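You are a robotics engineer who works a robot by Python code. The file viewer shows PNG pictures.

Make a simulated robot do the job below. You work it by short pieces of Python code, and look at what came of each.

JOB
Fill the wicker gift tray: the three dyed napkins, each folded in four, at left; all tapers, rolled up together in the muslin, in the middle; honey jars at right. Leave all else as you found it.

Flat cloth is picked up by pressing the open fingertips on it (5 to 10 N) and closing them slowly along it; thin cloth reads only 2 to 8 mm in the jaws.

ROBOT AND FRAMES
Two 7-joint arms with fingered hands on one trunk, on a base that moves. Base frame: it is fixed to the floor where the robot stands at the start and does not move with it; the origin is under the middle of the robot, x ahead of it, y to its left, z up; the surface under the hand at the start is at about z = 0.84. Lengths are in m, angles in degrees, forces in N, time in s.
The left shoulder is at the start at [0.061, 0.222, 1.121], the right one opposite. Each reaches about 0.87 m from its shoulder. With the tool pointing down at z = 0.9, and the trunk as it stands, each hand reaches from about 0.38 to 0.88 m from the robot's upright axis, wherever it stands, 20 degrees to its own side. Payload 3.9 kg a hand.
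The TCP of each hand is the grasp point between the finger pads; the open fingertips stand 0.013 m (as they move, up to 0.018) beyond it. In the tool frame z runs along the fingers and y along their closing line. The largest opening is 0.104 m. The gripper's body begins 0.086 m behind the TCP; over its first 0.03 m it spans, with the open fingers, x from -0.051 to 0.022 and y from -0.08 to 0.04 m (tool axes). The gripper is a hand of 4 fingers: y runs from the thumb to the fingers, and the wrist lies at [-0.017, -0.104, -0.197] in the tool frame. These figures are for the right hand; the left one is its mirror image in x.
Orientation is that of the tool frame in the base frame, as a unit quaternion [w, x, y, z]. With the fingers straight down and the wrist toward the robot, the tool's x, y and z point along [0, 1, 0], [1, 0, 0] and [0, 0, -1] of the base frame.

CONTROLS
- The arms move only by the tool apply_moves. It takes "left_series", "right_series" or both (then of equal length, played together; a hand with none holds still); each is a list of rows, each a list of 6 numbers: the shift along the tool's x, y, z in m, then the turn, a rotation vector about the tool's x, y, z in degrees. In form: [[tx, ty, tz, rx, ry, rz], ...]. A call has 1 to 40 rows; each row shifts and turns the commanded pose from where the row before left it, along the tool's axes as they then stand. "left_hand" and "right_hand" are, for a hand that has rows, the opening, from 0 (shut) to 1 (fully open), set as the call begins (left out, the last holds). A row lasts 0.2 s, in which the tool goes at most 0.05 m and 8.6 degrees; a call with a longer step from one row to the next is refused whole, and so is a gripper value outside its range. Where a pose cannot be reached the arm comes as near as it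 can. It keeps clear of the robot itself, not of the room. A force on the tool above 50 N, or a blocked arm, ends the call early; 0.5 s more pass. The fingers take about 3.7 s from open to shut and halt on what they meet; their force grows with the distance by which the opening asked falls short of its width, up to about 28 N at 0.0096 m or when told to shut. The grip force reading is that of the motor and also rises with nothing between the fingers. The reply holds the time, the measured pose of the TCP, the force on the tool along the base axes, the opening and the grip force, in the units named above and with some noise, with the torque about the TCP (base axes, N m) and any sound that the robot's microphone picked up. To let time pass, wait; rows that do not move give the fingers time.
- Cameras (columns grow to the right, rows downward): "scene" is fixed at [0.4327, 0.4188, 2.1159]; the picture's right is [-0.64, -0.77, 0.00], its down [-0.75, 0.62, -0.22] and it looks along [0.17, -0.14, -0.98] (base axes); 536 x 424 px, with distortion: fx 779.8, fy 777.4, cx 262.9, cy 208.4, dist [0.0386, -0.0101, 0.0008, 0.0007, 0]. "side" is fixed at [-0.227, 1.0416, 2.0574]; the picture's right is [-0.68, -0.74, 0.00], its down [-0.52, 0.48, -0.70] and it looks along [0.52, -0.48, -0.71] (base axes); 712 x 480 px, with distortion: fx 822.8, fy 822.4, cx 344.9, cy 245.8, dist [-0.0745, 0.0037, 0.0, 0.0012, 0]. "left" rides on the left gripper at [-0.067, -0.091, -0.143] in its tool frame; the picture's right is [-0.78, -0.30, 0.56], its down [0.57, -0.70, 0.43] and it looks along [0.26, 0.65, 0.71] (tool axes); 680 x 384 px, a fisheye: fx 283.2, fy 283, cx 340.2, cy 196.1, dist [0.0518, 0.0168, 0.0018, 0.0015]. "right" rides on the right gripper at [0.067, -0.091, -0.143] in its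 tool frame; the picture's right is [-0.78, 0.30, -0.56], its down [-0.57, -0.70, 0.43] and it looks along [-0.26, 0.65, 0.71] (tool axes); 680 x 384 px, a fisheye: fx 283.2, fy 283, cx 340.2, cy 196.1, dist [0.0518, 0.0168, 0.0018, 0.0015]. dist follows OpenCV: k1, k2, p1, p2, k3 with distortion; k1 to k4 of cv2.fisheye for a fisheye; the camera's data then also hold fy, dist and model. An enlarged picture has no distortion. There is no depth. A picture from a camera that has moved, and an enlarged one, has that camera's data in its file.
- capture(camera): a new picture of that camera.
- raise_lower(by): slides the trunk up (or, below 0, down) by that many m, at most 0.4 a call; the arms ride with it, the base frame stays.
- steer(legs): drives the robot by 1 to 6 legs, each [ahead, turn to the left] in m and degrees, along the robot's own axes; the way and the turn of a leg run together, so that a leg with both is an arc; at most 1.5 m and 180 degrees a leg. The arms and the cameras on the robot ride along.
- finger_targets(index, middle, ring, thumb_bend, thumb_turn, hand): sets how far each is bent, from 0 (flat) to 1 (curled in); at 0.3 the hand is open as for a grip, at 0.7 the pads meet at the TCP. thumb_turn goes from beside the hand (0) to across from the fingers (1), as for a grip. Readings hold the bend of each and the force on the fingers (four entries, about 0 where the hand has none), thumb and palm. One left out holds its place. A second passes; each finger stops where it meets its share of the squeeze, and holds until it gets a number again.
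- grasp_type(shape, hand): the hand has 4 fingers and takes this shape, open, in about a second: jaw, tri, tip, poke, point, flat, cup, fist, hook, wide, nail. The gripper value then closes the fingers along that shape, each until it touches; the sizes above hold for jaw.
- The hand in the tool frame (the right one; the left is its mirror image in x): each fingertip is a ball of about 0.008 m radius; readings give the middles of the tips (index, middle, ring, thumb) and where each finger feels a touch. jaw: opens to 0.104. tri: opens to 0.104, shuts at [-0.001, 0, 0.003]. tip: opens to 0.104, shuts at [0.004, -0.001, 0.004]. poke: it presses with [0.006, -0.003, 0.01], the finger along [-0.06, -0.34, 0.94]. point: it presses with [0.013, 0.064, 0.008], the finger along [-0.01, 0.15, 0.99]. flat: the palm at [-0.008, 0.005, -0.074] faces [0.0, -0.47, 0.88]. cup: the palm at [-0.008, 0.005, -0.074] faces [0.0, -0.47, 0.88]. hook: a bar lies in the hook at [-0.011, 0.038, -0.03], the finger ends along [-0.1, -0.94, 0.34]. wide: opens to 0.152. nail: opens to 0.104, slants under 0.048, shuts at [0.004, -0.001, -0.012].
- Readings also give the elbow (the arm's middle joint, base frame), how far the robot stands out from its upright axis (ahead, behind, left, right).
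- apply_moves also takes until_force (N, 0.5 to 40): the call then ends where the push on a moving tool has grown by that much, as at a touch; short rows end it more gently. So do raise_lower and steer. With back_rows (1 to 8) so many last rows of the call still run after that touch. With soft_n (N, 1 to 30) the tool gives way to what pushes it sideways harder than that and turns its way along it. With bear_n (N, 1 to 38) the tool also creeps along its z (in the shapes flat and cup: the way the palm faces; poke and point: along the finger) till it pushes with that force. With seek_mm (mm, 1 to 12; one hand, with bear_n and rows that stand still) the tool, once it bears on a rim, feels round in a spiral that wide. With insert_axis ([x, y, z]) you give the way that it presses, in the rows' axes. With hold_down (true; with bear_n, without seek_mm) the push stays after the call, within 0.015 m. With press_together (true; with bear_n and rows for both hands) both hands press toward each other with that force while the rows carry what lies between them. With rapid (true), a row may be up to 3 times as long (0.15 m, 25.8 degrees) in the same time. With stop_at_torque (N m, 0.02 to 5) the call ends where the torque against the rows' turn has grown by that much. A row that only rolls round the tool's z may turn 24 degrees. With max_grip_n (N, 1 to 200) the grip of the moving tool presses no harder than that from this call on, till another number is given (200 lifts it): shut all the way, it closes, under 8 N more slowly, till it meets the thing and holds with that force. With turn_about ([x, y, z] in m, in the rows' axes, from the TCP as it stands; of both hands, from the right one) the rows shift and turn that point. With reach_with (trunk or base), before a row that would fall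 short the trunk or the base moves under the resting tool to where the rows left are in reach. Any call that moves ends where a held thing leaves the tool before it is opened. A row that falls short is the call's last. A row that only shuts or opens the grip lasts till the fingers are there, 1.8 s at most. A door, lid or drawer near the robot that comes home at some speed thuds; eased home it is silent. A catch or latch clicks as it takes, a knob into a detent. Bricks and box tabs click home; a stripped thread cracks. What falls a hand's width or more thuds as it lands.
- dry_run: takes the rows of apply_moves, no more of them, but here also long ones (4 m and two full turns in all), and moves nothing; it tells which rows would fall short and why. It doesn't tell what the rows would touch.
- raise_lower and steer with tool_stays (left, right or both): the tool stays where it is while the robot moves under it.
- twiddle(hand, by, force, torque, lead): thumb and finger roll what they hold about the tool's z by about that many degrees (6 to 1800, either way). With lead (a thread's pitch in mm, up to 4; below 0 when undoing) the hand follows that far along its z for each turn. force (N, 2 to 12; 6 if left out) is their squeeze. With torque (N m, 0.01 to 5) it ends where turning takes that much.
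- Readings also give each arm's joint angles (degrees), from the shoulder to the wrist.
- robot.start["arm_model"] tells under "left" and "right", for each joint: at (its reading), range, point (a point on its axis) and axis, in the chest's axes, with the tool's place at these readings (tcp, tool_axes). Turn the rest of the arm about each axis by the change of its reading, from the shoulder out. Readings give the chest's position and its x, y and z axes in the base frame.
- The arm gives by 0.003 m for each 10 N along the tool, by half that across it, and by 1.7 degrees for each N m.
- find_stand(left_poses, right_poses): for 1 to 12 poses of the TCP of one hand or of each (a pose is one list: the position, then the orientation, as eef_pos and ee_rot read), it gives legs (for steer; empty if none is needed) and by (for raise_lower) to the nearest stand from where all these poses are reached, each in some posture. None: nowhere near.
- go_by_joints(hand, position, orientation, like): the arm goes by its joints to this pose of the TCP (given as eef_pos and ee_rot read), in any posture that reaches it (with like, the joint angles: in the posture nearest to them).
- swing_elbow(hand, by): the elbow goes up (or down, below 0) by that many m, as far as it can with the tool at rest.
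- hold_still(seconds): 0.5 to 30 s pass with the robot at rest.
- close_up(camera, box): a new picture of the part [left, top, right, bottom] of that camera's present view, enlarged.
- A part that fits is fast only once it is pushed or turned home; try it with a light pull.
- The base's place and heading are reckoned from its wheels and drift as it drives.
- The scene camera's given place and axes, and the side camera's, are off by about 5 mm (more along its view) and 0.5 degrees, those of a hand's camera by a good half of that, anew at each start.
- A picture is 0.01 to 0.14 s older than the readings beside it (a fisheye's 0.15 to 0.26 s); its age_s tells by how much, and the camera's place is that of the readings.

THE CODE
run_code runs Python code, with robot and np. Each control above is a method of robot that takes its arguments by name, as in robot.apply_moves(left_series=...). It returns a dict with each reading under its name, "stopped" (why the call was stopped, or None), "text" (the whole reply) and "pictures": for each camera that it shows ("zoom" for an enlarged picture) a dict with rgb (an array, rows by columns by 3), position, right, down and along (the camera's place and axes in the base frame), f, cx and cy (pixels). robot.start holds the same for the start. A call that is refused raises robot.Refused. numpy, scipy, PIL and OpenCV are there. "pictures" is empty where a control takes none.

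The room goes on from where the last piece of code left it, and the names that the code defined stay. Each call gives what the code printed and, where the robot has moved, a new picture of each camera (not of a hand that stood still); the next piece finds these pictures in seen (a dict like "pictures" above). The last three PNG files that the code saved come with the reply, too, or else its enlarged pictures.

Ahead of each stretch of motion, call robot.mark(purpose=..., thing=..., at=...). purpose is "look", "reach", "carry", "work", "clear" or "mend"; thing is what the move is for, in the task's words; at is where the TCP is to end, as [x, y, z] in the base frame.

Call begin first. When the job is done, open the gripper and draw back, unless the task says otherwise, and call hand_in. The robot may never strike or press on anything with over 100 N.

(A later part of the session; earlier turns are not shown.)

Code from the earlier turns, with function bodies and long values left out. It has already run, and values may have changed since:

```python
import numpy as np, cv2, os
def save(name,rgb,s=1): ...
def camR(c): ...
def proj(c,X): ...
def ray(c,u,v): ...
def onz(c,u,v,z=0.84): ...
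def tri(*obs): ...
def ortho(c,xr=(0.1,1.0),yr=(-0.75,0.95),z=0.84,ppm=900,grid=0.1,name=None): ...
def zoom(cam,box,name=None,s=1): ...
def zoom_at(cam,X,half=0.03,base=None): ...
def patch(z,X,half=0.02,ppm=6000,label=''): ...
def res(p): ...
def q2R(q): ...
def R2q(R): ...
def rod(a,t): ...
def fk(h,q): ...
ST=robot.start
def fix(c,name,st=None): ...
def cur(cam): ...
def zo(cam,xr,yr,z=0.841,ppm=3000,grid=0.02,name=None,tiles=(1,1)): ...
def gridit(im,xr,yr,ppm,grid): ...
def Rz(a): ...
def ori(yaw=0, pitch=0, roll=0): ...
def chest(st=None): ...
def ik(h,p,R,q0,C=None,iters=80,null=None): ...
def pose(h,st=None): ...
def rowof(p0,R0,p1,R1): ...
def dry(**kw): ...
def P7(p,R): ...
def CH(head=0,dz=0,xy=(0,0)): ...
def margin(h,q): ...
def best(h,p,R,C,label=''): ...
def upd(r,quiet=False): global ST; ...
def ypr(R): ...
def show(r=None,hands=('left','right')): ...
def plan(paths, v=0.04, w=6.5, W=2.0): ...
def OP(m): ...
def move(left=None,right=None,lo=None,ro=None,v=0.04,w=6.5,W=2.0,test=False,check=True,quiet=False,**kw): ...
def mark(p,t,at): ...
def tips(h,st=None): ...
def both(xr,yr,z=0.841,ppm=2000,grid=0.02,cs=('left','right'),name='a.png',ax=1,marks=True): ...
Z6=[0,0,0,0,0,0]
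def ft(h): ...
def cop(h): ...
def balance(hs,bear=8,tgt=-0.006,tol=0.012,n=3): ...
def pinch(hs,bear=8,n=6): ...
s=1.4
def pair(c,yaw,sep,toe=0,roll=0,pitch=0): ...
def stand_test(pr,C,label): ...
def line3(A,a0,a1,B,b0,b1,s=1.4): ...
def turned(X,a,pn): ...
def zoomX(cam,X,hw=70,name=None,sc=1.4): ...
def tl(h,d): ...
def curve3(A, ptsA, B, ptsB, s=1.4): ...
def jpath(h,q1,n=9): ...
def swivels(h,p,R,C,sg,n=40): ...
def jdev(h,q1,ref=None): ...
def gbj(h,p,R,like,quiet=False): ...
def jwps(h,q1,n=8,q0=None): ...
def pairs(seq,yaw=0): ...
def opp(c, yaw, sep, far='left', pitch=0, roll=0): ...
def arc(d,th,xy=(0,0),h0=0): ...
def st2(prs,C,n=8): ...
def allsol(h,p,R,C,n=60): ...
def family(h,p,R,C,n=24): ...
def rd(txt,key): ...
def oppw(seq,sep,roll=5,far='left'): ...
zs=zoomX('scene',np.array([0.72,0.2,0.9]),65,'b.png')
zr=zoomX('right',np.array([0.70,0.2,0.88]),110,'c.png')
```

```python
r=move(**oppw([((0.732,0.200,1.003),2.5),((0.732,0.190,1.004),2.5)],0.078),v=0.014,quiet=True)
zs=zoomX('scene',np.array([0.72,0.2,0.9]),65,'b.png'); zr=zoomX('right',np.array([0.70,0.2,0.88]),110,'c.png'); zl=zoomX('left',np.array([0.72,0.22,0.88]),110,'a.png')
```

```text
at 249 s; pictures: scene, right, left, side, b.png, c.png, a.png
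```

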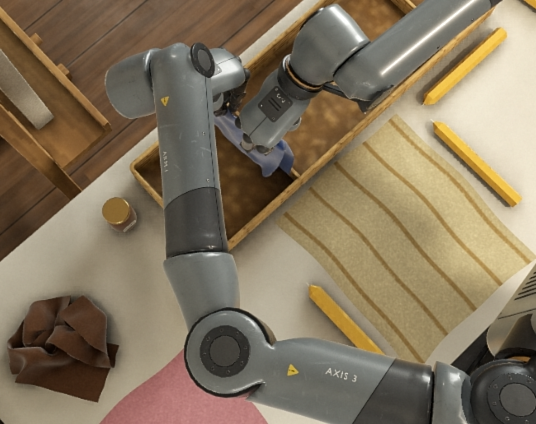

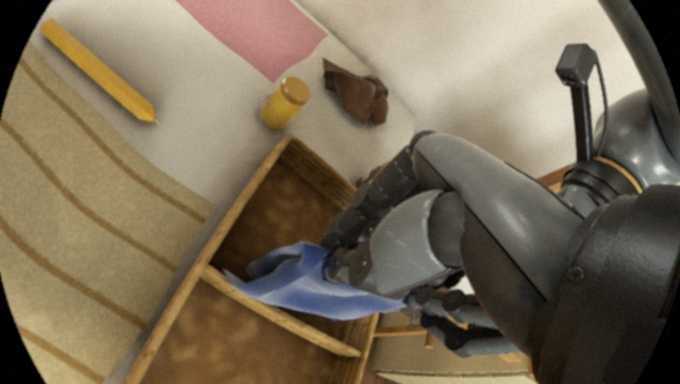

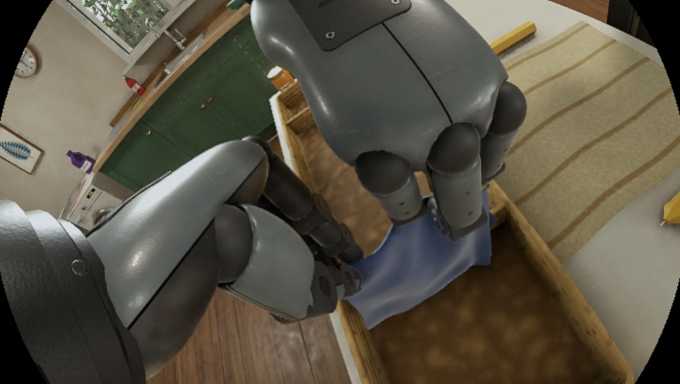

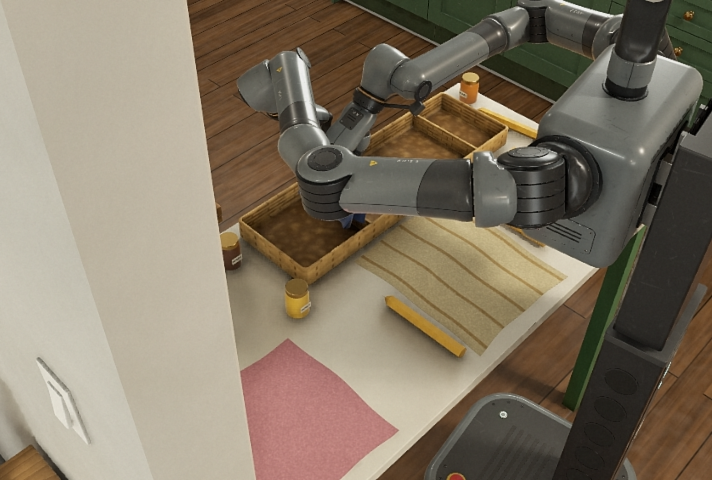

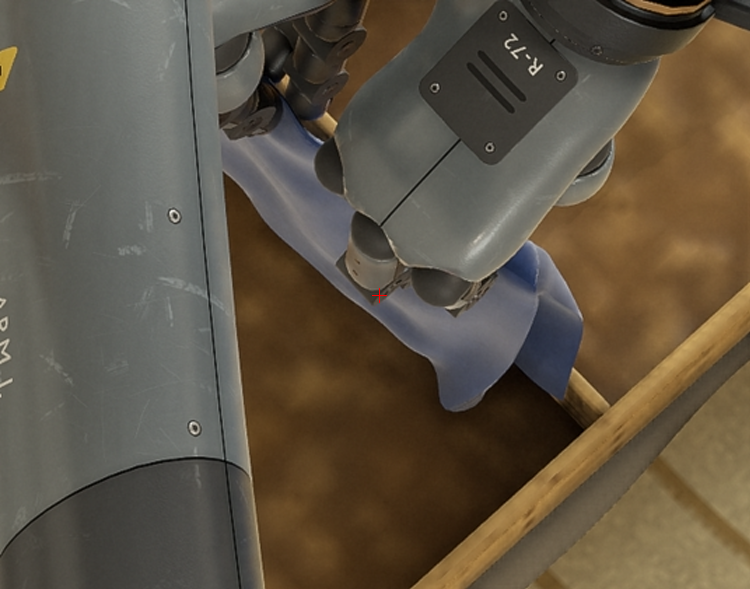

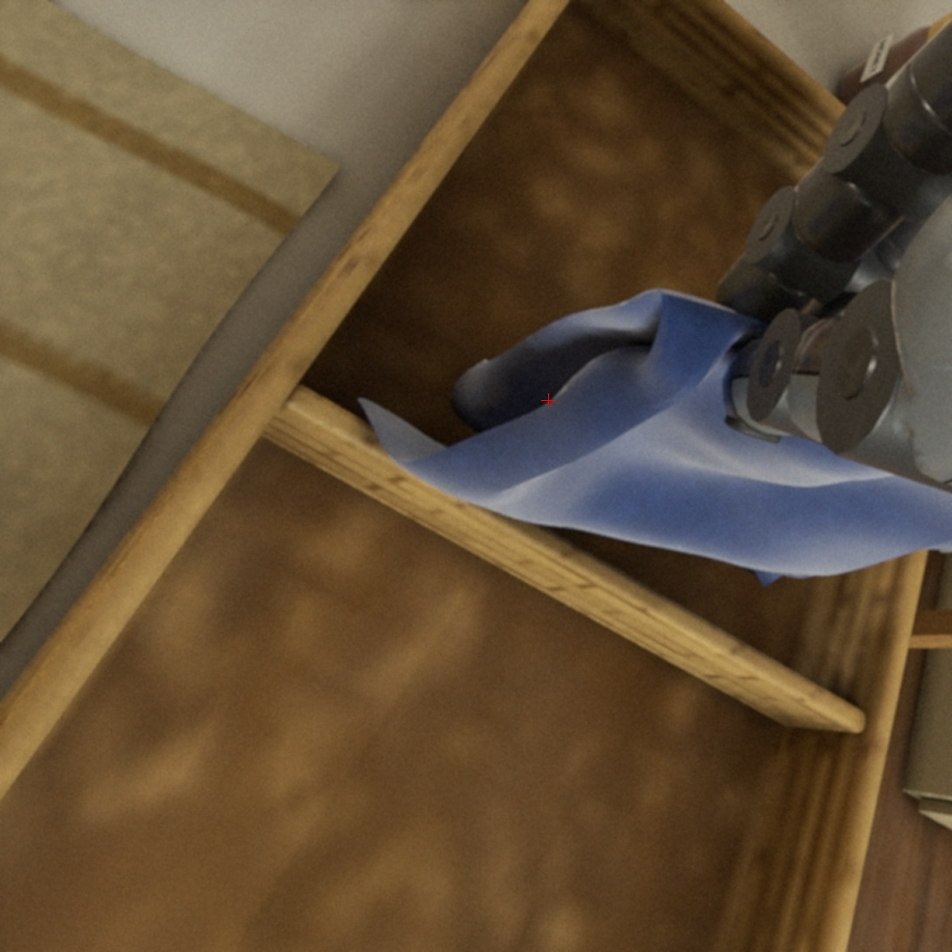

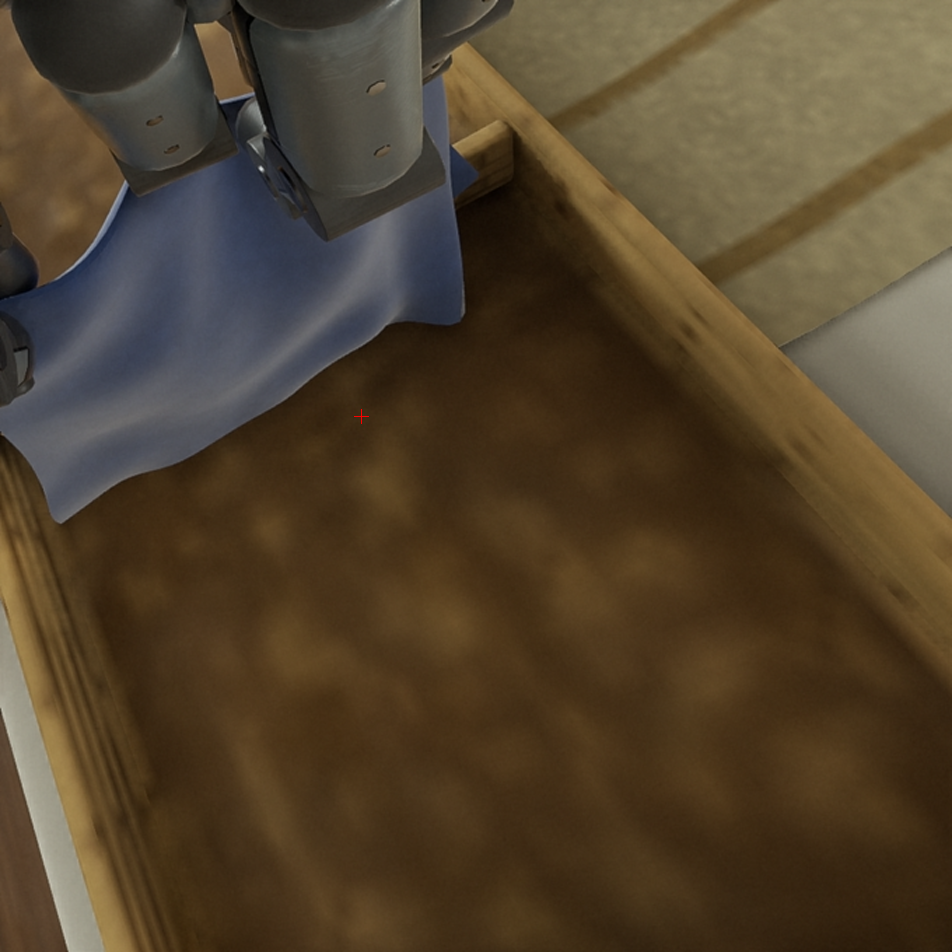

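```python
r=move(**oppw([((0.732,0.215,0.989),2.5),((0.731,0.242,0.962),2.5),((0.729,0.28,0.919),2.5),((0.727,0.312,0.878),2.5)],0.078),v=0.012)
zs=zoomX('scene',np.array([0.72,0.26,0.87]),65,'b.png'); zr=zoomX('right',np.array([0.71,0.28,0.86]),130,'c.png'); zl=zoomX('left',np.array([0.73,0.3,0.86]),130,'a.png')
```

```text
t 253.3 stopped: None base [0.199, 0.0211, 11.7] chest z 1.2793
  left [0.7665 0.313  0.8783] ypr [-87.6  -0.   -5. ] F [-0.3 -0.3 -0.2] open 0.0 grip 28.1 ff [0.1, 0.1, 0.0, 0.0, 0.1, 0.0] 
      q [ 62  38 -66  52 116 -74 -84] elbow [0.47 0.41 1.2 ]
  right [0.6891 0.3107 0.8794] ypr [92.1 -0.3 -5.2] F [0.2 0.2 0.8] open 0.0 grip 28.3 ff [0.0, 0.0, 0.0, 0.0, 0.1, 0.0] 
      q [ 64  15 -79  76  64 -40  -6] elbow [ 0.58 -0.12  1.16]
  | left joints allow a turn about the tool's z of: [10.0, -50.0]
  | right joints allow a turn about the tool's z of: [100.0, -40.0]
at 253 s; pictures: scene, right, left, side, b.png, c.png, a.png
```

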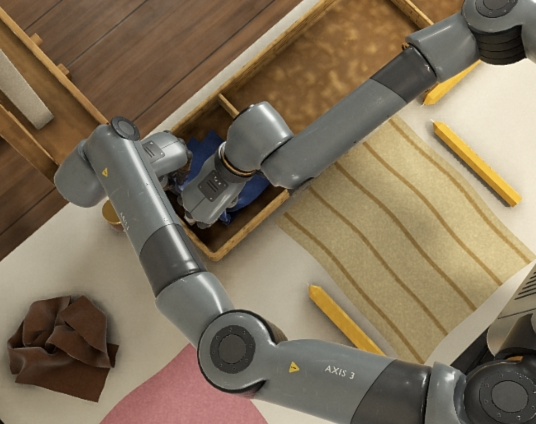

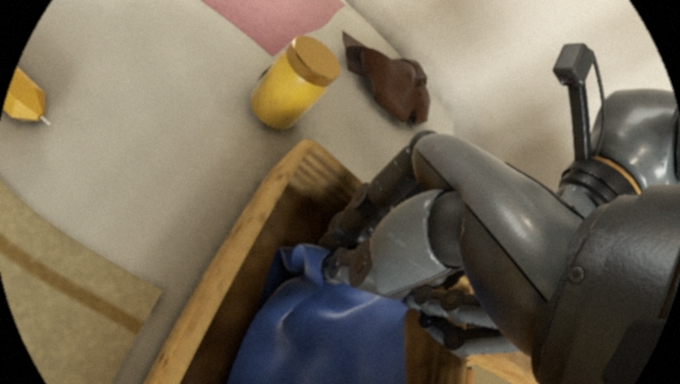

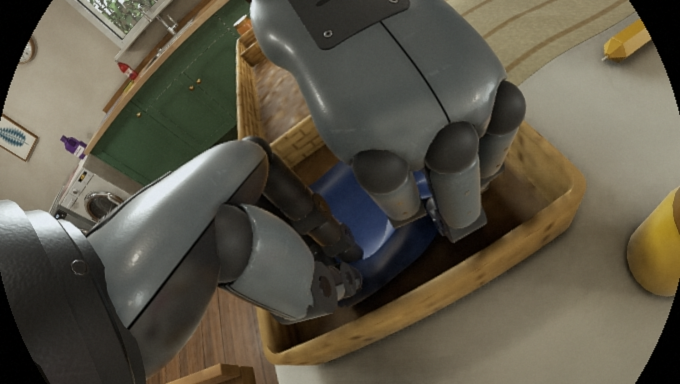

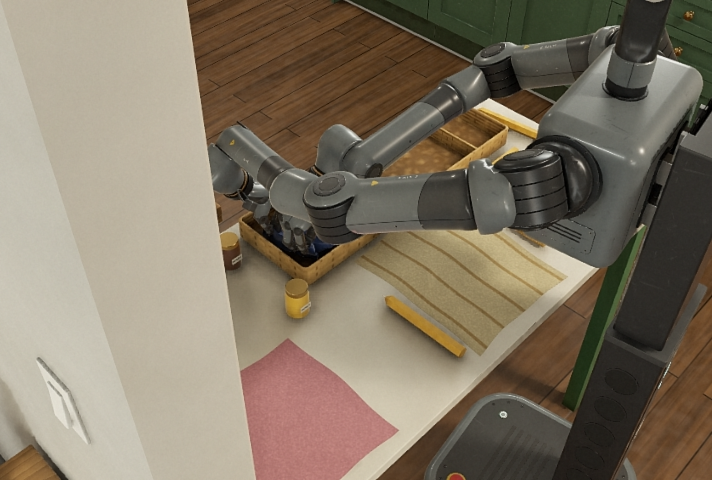

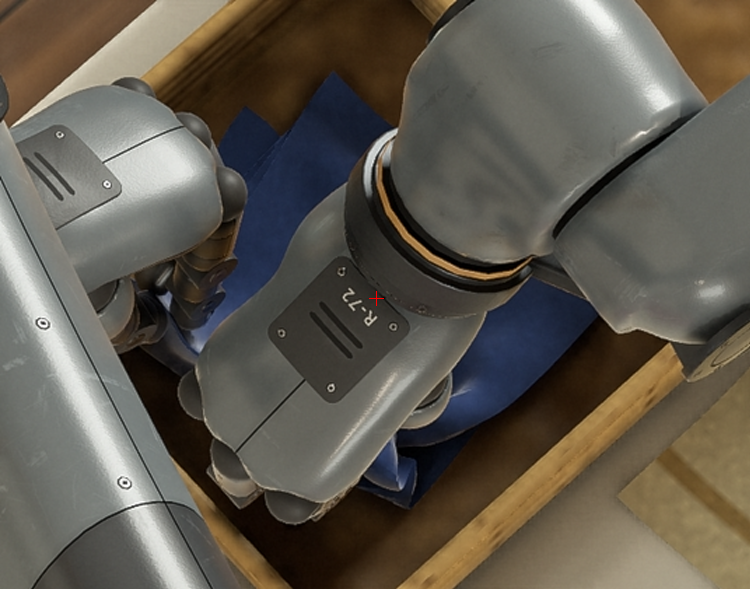

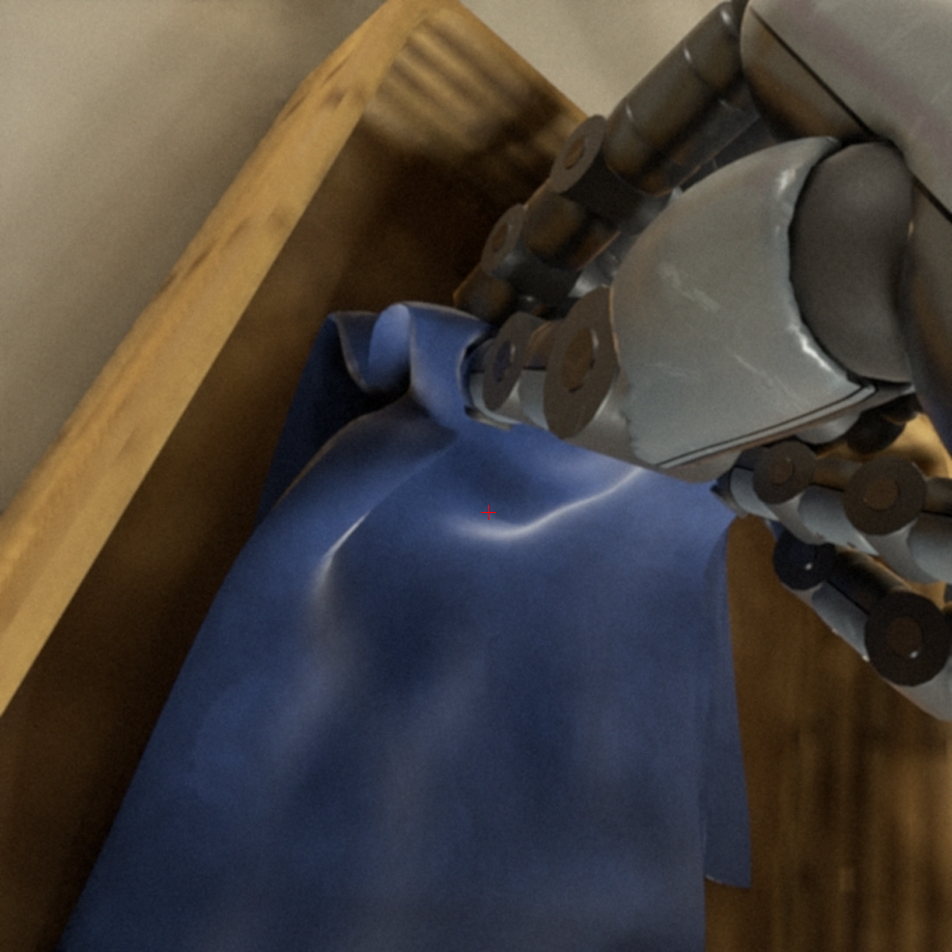

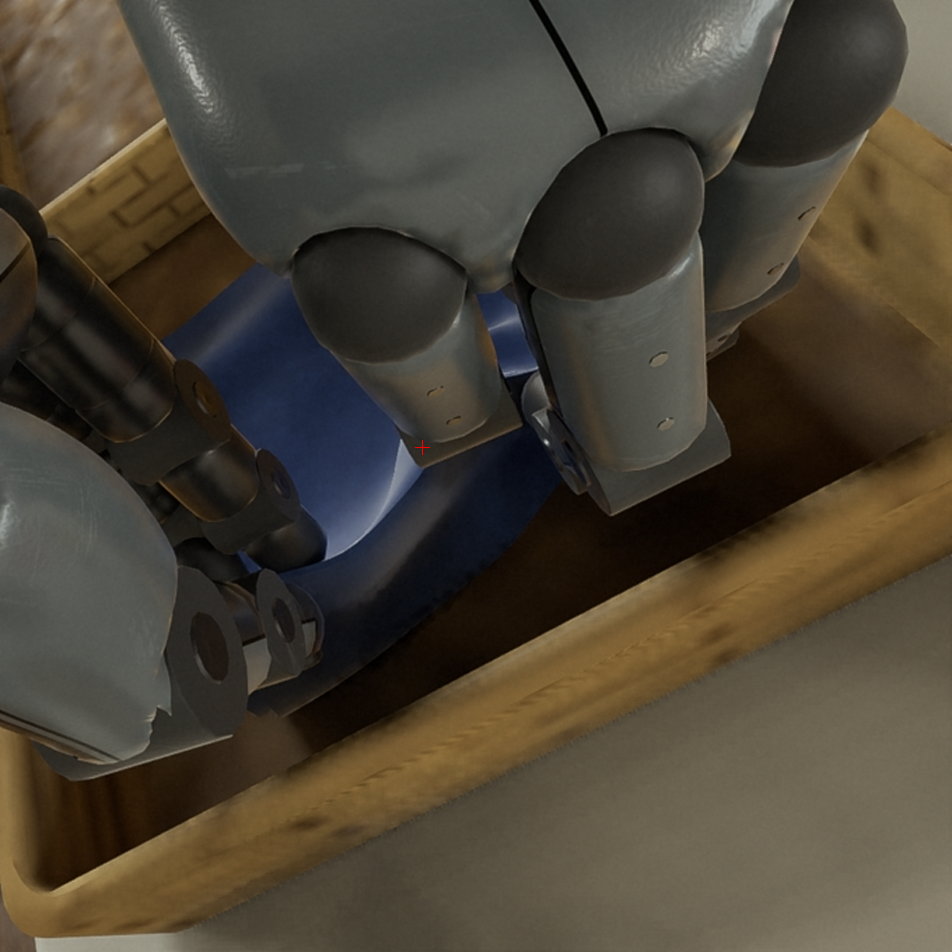

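```python
for n_,(u,v) in dict(top=(333,72),bot=(246,108),nearfold=(408,510),nearhem=(597,315)).items(): print(n_,onz(zs,u/s,v/s,0.85))
print('right cam: fold corner',onz(zr,330/s,313/s,0.85),'far hem bottom',onz(zr,751/s,887/s,0.848),' wall/floor',onz(zr,350/s,120/s,0.846))
print('left cam: bulge',onz(zl,480/s,575/s,0.85),onz(zl,285/s,715/s,0.85),'rim inner',onz(zl,480/s,665/s,0.888),onz(zl,800/s,490/s,0.888), 'knuckle', tri((zl,613/s,516/s),(zs,240/s,508/s)))
print(np.round(tips('left'),3),np.round(tips('right'),3))
```

```text
top [0.8027 0.2142 0.85  ]
bot [0.8127 0.2481 0.85  ]
nearfold [0.6554 0.2993 0.85  ]
nearhem [0.6671 0.1991 0.85  ]
right cam: fold corner [0.6611 0.3004 0.85  ] far hem bottom [0.8209 0.2477 0.848 ]  wall/floor [0.6416 0.3477 0.846 ]
left cam: bulge [0.7324 0.3281 0.85  ] [0.7845 0.3367 0.85  ] rim inner [0.7337 0.3566 0.888 ] [0.6798 0.3536 0.888 ] knuckle (array([0.6975, 0.3426, 0.8705]), [0.0076, 0.0076])
[[0.759 0.309 0.875]
 [0.777 0.311 0.874]
 [0.801 0.318 0.94 ]
 [0.767 0.325 0.876]] [[0.682 0.313 0.874]
 [0.701 0.316 0.875]
 [0.713 0.306 0.945]
 [0.691 0.301 0.875]]
at 253 s; pictures: none, as the robot has not moved
```

```python
L=[((0.7665,0.322,0.879),ori(-87.5,10,-5)),((0.766,0.331,0.868),ori(-87.5,18,-5))]
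R_=[((0.6885,0.318,0.880),ori(92.5,-10,-5)),((0.688,0.326,0.870),ori(92.5,-18,-5))]
r=move(left=L,right=R_,v=0.006,w=4,until_force=5)
zs=zoomX('scene',np.array([0.72,0.26,0.87]),65,'b.png'); zr=zoomX('right',np.array([0.71,0.3,0.86]),130,'c.png'); zl=zoomX('left',np.array([0.73,0.32,0.86]),130,'a.png')
```

```text
t 255.2 stopped: None base [0.199, 0.0211, 11.7] chest z 1.2793
  left [0.7657 0.3307 0.8688] ypr [-87.6  17.8  -5. ] F [-0.7 -3.3  0.6] open 0.0 grip 27.8 ff [0.1, 0.0, 0.0, 0.0, 1.3, 0.1] 
      q [ 66  39 -76  61 103 -69 -69] elbow [0.47 0.42 1.21]
  right [0.6879 0.3261 0.871 ] ypr [ 92.5 -18.2  -4.9] F [-0.3  0.   2.9] open 0.0 grip 28.0 ff [0.0, 0.0, 0.0, 0.1, 0.0, 0.1] 
      q [ 55  17 -76  78  69 -22 -18] elbow [ 0.57 -0.15  1.13]
  | left joints allow a turn about the tool's z of: [20.0, -70.0]
  | right joints allow a turn about the tool's z of: [50.0, 0.0]
at 255 s; pictures: scene, right, left, side, b.png, c.png, a.png
```

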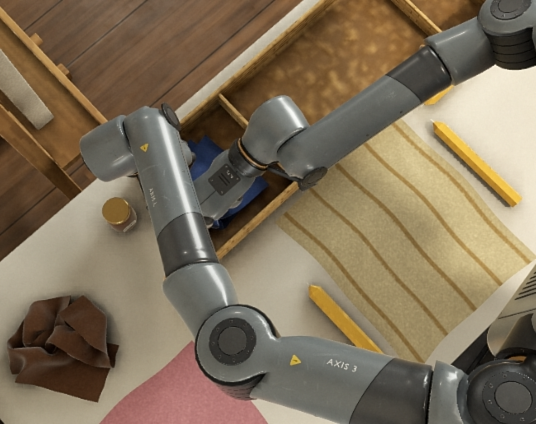

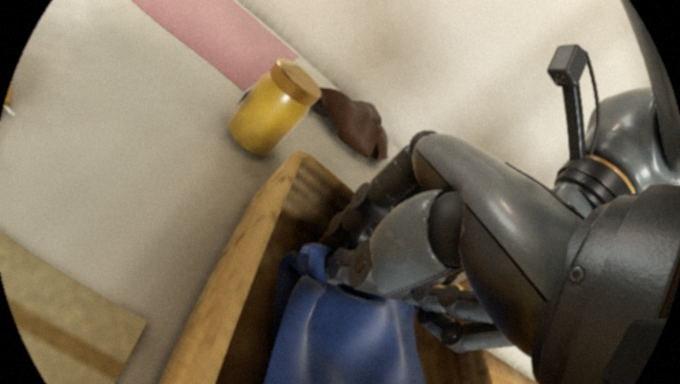

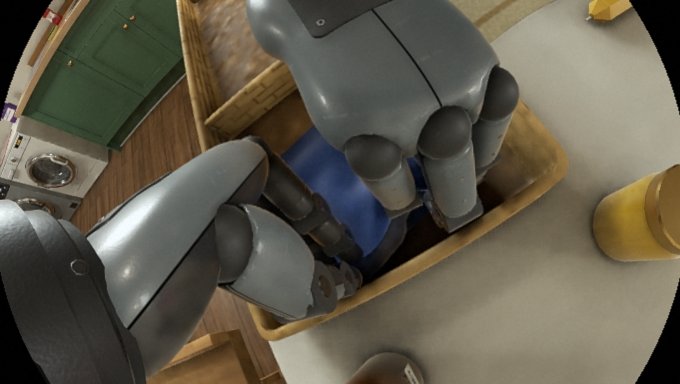

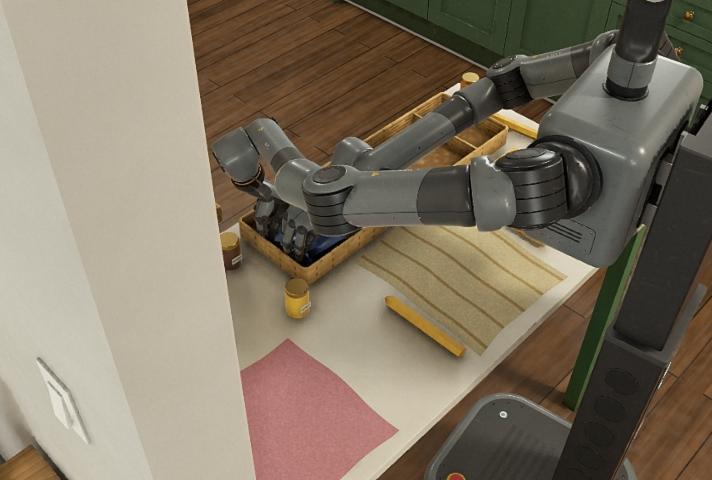

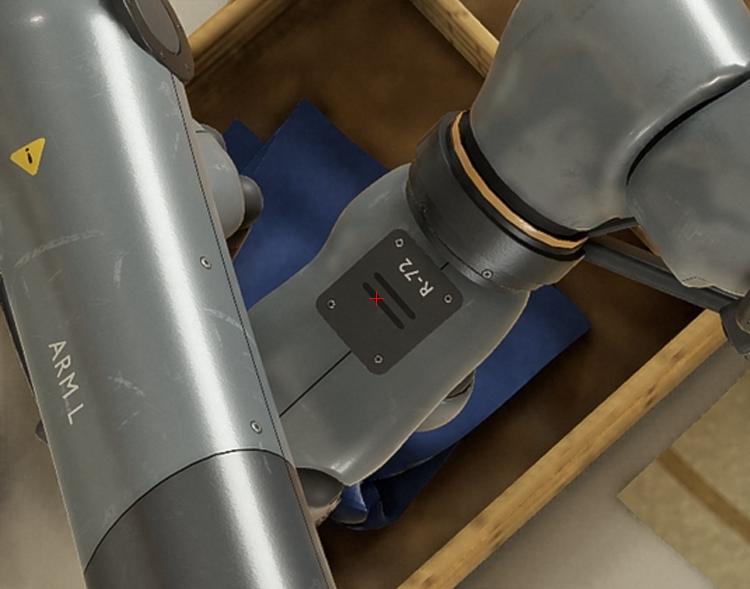

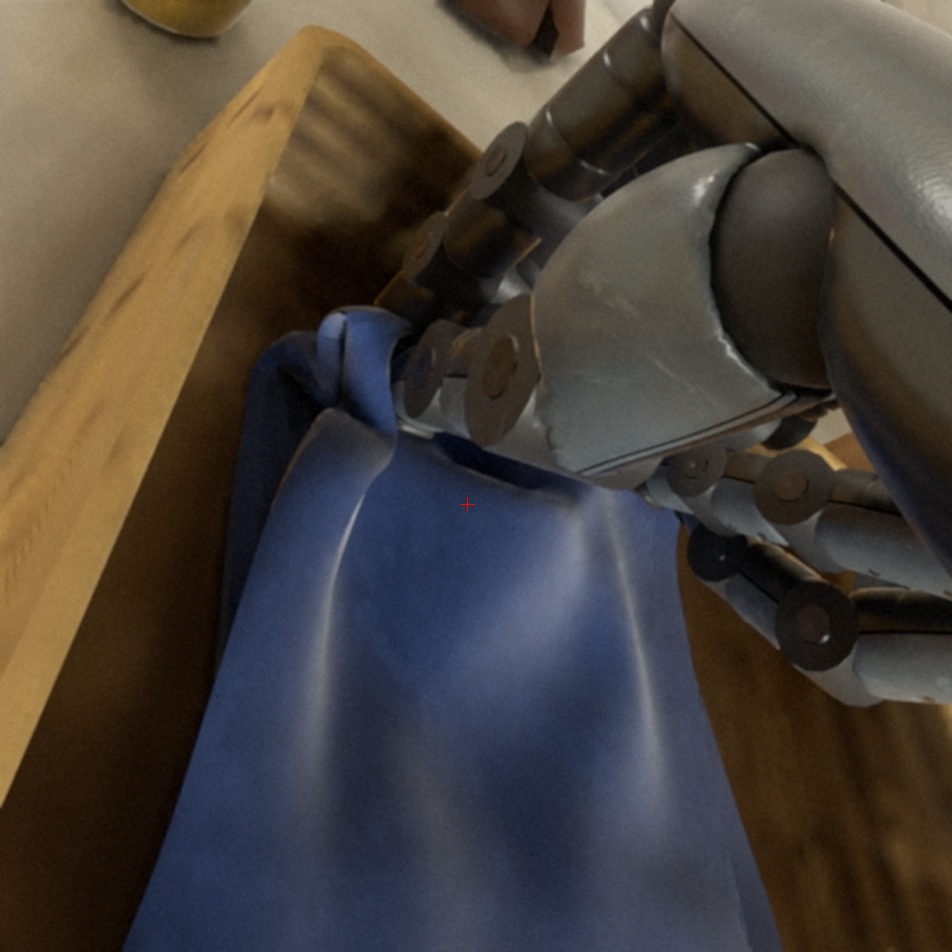

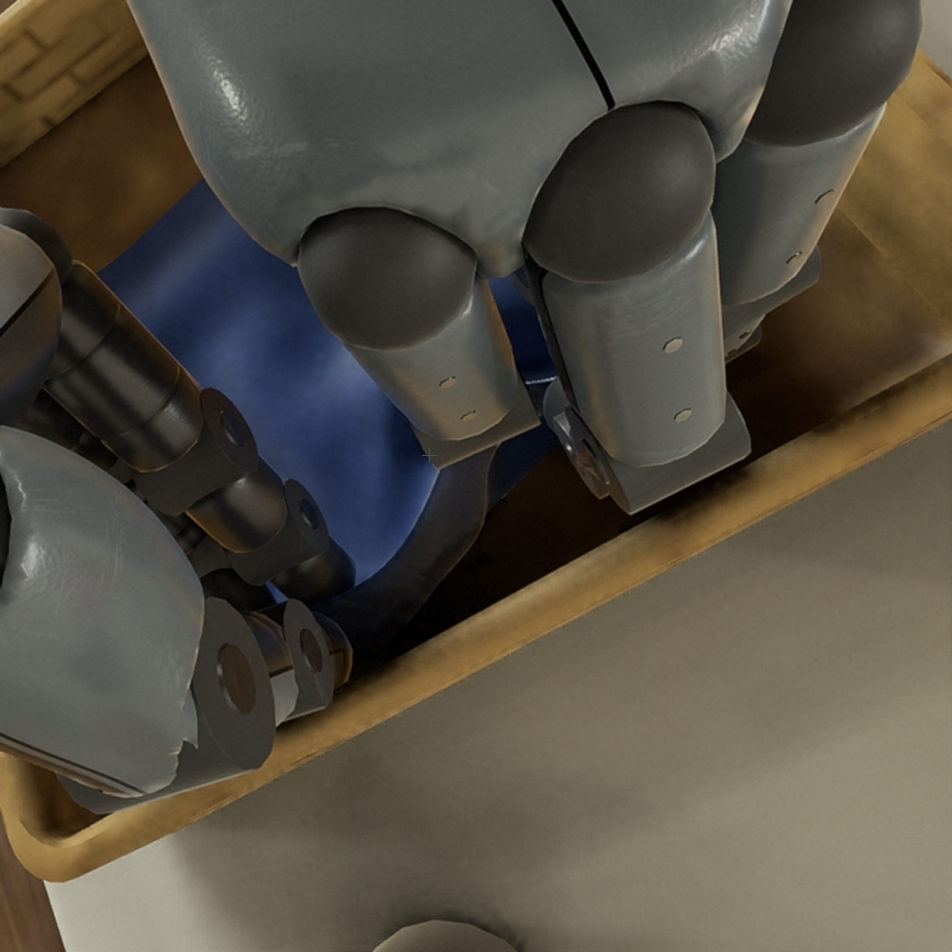

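```python
mark('clear','blue napkin',(0.72,0.30,1.02))
r=move(left=[((0.766,0.323,0.871),None)],right=[((0.688,0.320,0.873),None)],v=0.004,lo=0.014,ro=0.014,quiet=True)
r=move(left=[((0.766,0.322,0.905),ori(-87.5,16,-5),0.012),((0.77,0.33,1.02),ori(-80,0,-5))],right=[((0.688,0.319,0.907),ori(92.5,-14,-5),0.012),((0.64,0.33,1.02),ori(92,0,0))],v=0.035)
both((0.60,0.86),(0.14,0.40),z=0.85,ppm=1700,cs=('scene','left','right'),marks=False)
```

```text
t 259.5 stopped: None base [0.199, 0.0211, 11.7] chest z 1.2792
  left [0.7697 0.329  1.0204] ypr [-80.1   0.3  -5.2] F [ 0.   0.  -0.3] open 0.0159 grip 0.0 ff [0.0, 0.1, 0.1, 0.0, 0.0, 0.0] 
      q [ 69  55 -64  72 120 -76 -65] elbow [0.44 0.47 1.26]
  right [0.6399 0.3295 1.0209] ypr [92.1  0.1  0.1] F [-0.1  0.2 -0.3] open 0.0147 grip 0.1 ff [0.0, 0.0, 0.0, 0.0, 0.1, 0.1] 
      q [ 72  19 -70  92  71 -55   5] elbow [ 0.61 -0.12  1.21]
  | left joints allow a turn about the tool's z of: [40.0, -60.0]
  | right joints allow a turn about the tool's z of: [120.0, -70.0]
at 259 s; pictures: scene, right, left, side, a.png
```

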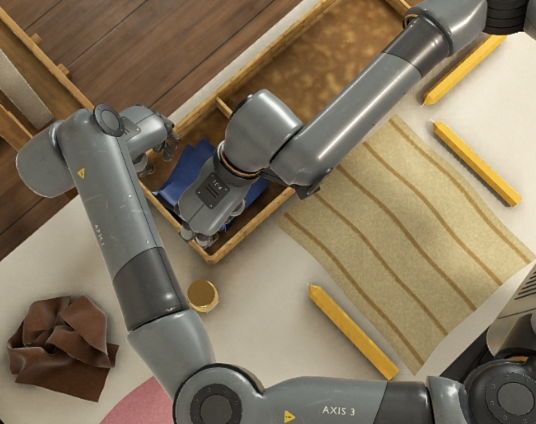

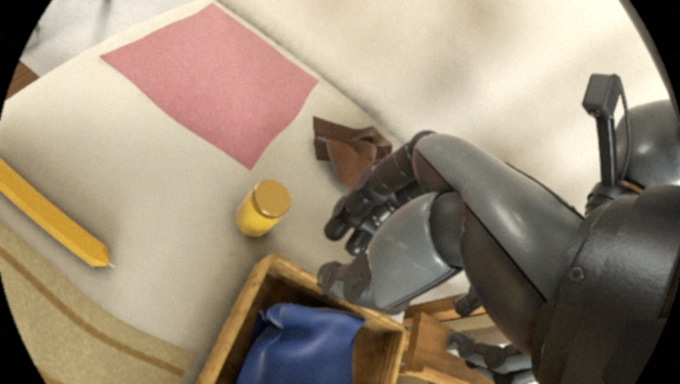

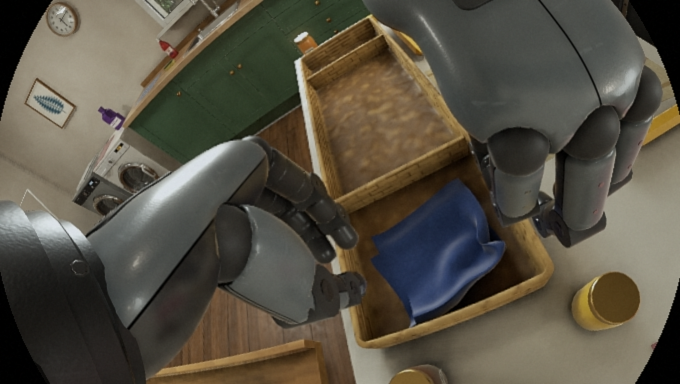

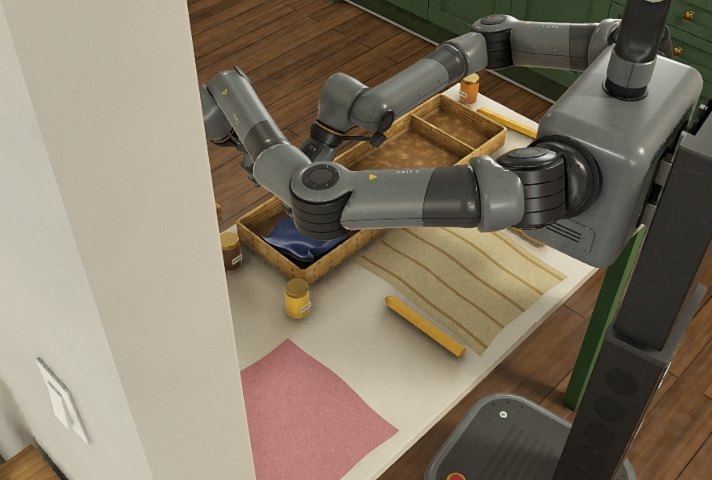

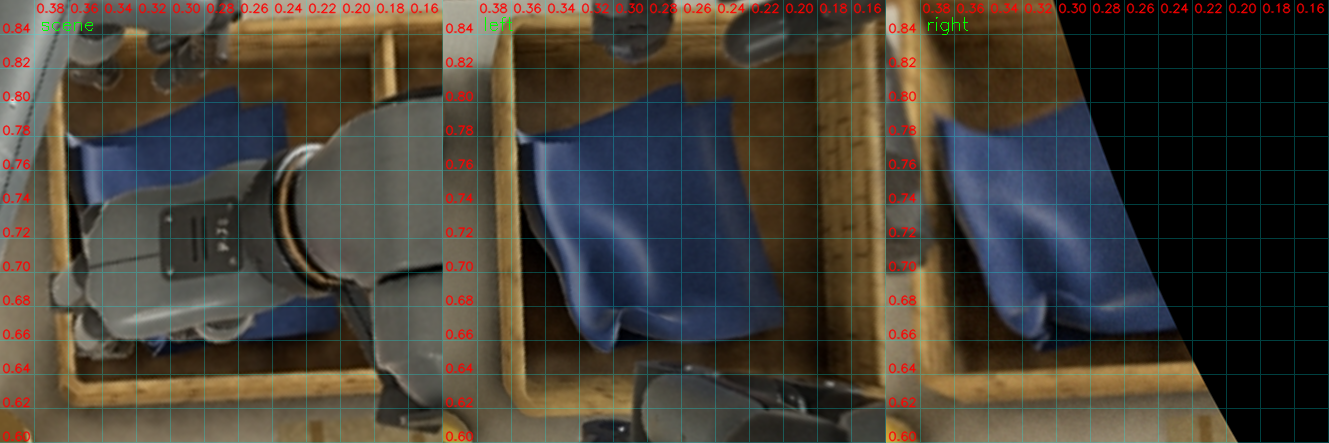

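```python
zl=zoomX('left',np.array([0.73,0.28,0.86]),85,'a.png'); zr=zoomX('right',np.array([0.71,0.3,0.86]),80,'b.png'); zd=zoomX('side',np.array([0.72,0.29,0.86]),50,'c.png')
```

```text
at 259 s; pictures: a.png, b.png, c.png
```

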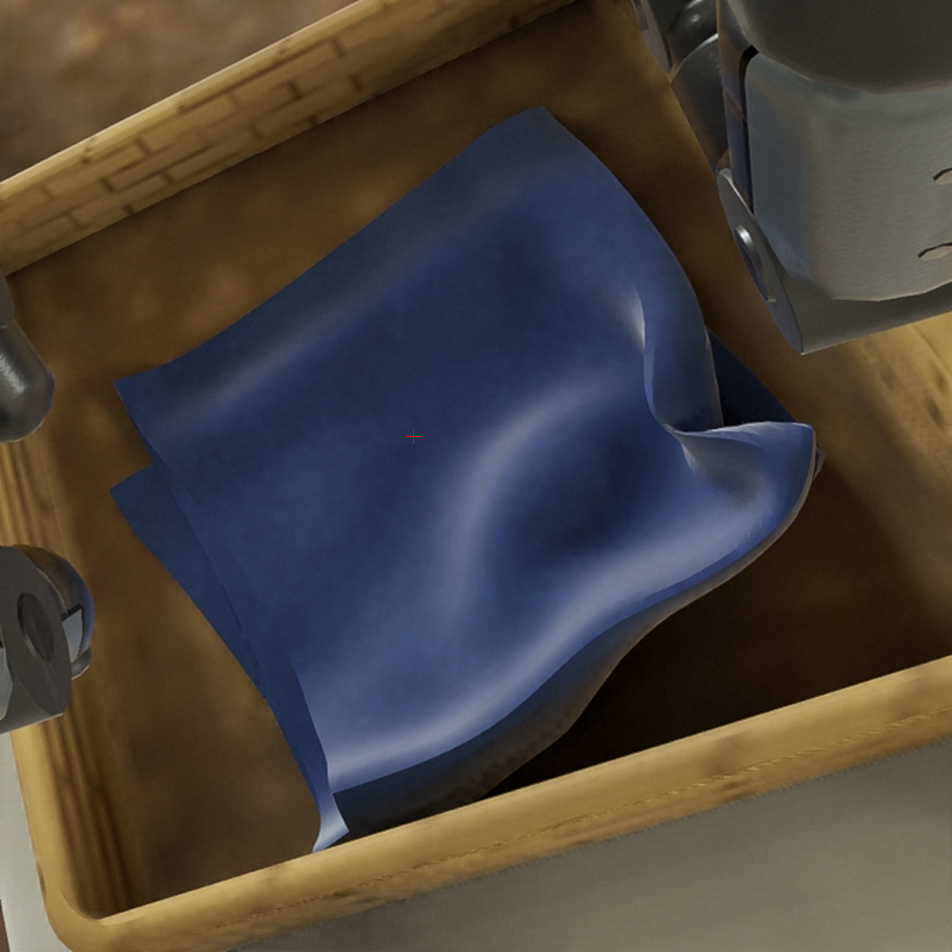

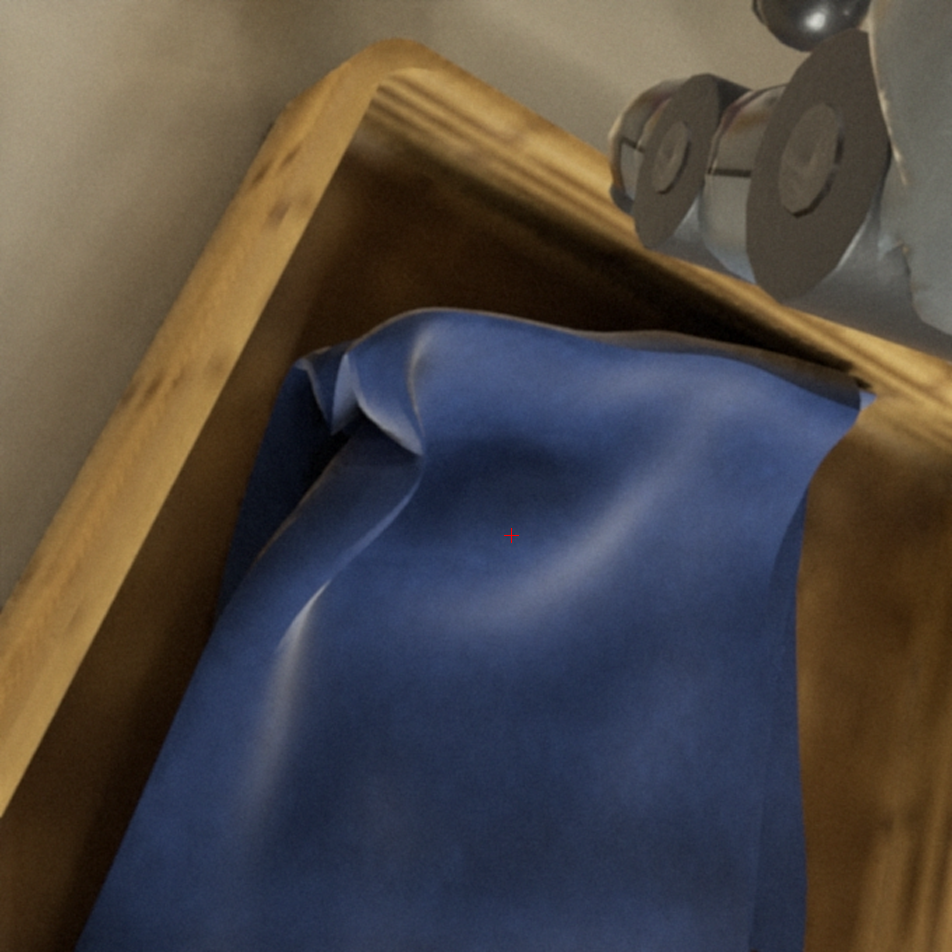

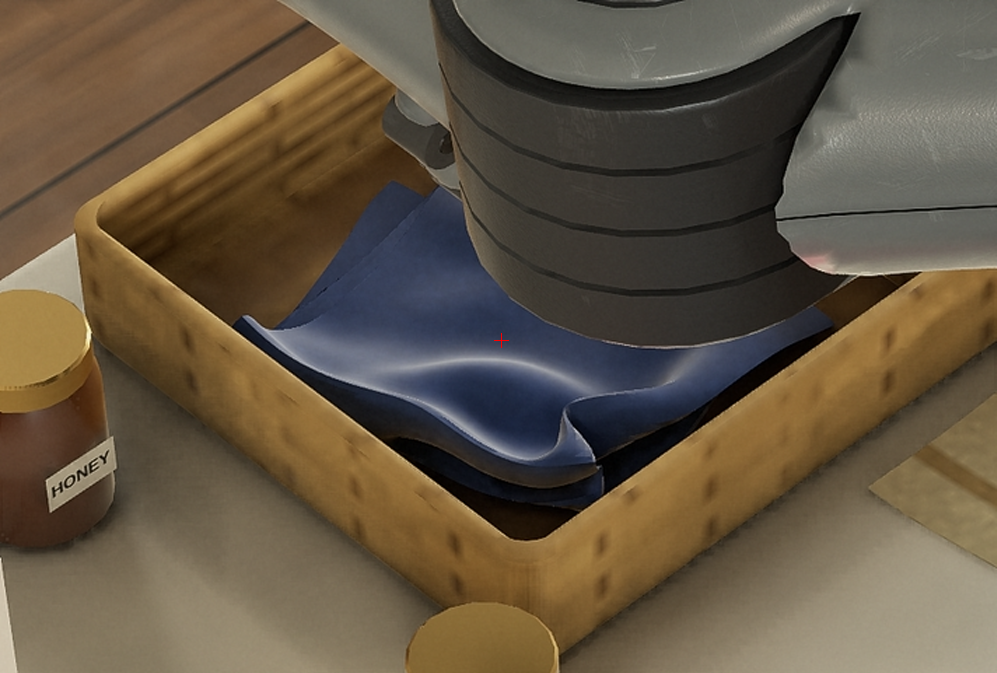

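```python
print('near end',tri((zl,812/s,428/s),(zd,598/s,463/s)))
print('kink',tri((zl,668/s,428/s),(zd,565/s,408/s),(zr,423/s,455/s)))
print('far end',tri((zl,315/s,850/s),(zd,236/s,322/s),(zr,874/s,396/s)))
print('far crest',tri((zl,330/s,790/s),(zd,246/s,316/s),(zr,860/s,398/s)))
print('lower lip near',tri((zl,822/s,460/s),(zd,604/s,492/s),(zr,300/s,360/s)))
for u,v in((100,918),(500,800),(900,672)): print('rim inner',onz(zl,u/s,v/s,0.888))
# floor corners of tray as seen by left cam
print(onz(zl,112/s,490/s,0.847),onz(zl,116/s,381/s,0.849),onz(zl,541/s,107/s,0.849))
```

```text
near end (array([0.6549, 0.3086, 0.868 ]), [0.0013, 0.0013])
kink (array([0.6795, 0.3013, 0.8702]), [0.0002, 0.0021, 0.0019])
far end (array([0.7731, 0.3586, 0.8772]), [0.0047, 0.0066, 0.0022])
far crest (array([0.7672, 0.3538, 0.8816]), [0.002, 0.0033, 0.0022])
lower lip near (array([0.6538, 0.3095, 0.8554]), [0.0033, 0.0032, 0.0001])
rim inner [0.8212 0.3656 0.888 ]
rim inner [0.7372 0.3633 0.888 ]
rim inner [0.6665 0.36   0.888 ]
[0.8114 0.2602 0.847 ] [0.8021 0.2305 0.849 ] [0.6686 0.2016 0.849 ]
at 259 s; pictures: none, as the robot has not moved
```

```python
mark('mend','blue napkin: slide it off the wall to flatten its fold',(0.775,0.27,0.86))
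r=move(left=[((0.776,0.272,0.91),ori(-87.5,0,-5)),((0.776,0.272,0.867),None,0.02)],right=[((0.69,0.252,0.91),ori(92.5,0,-5)),((0.69,0.252,0.869),None,0.02)],lo=0,ro=0,v=0.035,quiet=True)
F0={h:np.array(ST[h+'_contact_force']) for h in('left','right')}
upd(robot.apply_moves(left_series=[Z6]*3,right_series=[Z6]*3,bear_n=3.5),True); show(None)
upd(robot.apply_moves(left_series=[[0,0.047/8,0,0,0,0]]*8+[Z6],right_series=[[0,-0.022/8,0,0,0,0]]*8+[Z6],bear_n=3.5),True); show(None)
zs=zoomX('scene',np.array([0.72,0.26,0.87]),65,'b.png'); zd=zoomX('side',np.array([0.72,0.29,0.86]),50,'c.png'); zl=zoomX('left',np.array([0.73,0.28,0.86]),130,'a.png')
```

```text
t 262.6 stopped: None base [0.199, 0.0212, 11.7] chest z 1.2792
  left [0.7765 0.2717 0.8622] ypr [-87.   -0.1  -5. ] F [-0.3 -0.3 -0.1] open 0.0 grip 2.7 ff [0.0, 0.1, 0.0, 0.0, 0.0, 0.1] 
      q [ 62  33 -67  50 115 -71 -81] elbow [0.48 0.39 1.19]
  right [0.691  0.2526 0.865 ] ypr [92.5 -0.2 -4.9] F [-0.1  0.4  1.8] open 0.0 grip 28.0 ff [0.0, 0.1, 0.0, 0.0, 0.0, 0.0] 
      q [ 59  25 -79  86  63 -39  -7] elbow [ 0.59 -0.18  1.15]
  | left joints allow a turn about the tool's z of: [10.0, -40.0]
  | right joints allow a turn about the tool's z of: [110.0, -60.0]
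t 264.9 stopped: None base [0.199, 0.0211, 11.7] chest z 1.2791
  left [0.778  0.2242 0.8566] ypr [-87.   -0.1  -4.9] F [-0.5  1.2  3.9] open 0.0 grip 27.7 ff [0.1, 0.0, 0.0, 0.0, 0.0, 0.0] 
      q [ 62  30 -68  52 113 -67 -77] elbow [0.48 0.38 1.18]
  right [0.692  0.2297 0.8637] ypr [92.4 -0.2 -4.9] F [-0.6  0.8  2.7] open 0.0 grip 27.7 ff [0.0, 0.0, 0.0, 0.1, 0.0, 0.0] 
      q [ 58  29 -79  90  63 -39  -8] elbow [ 0.59 -0.2   1.15]
  | left joints allow a turn about the tool's z of: [10.0, -40.0]
  | right joints allow a turn about the tool's z of: [120.0, -60.0]
at 269 s; pictures: scene, right, left, side, b.png, c.png, a.png
```

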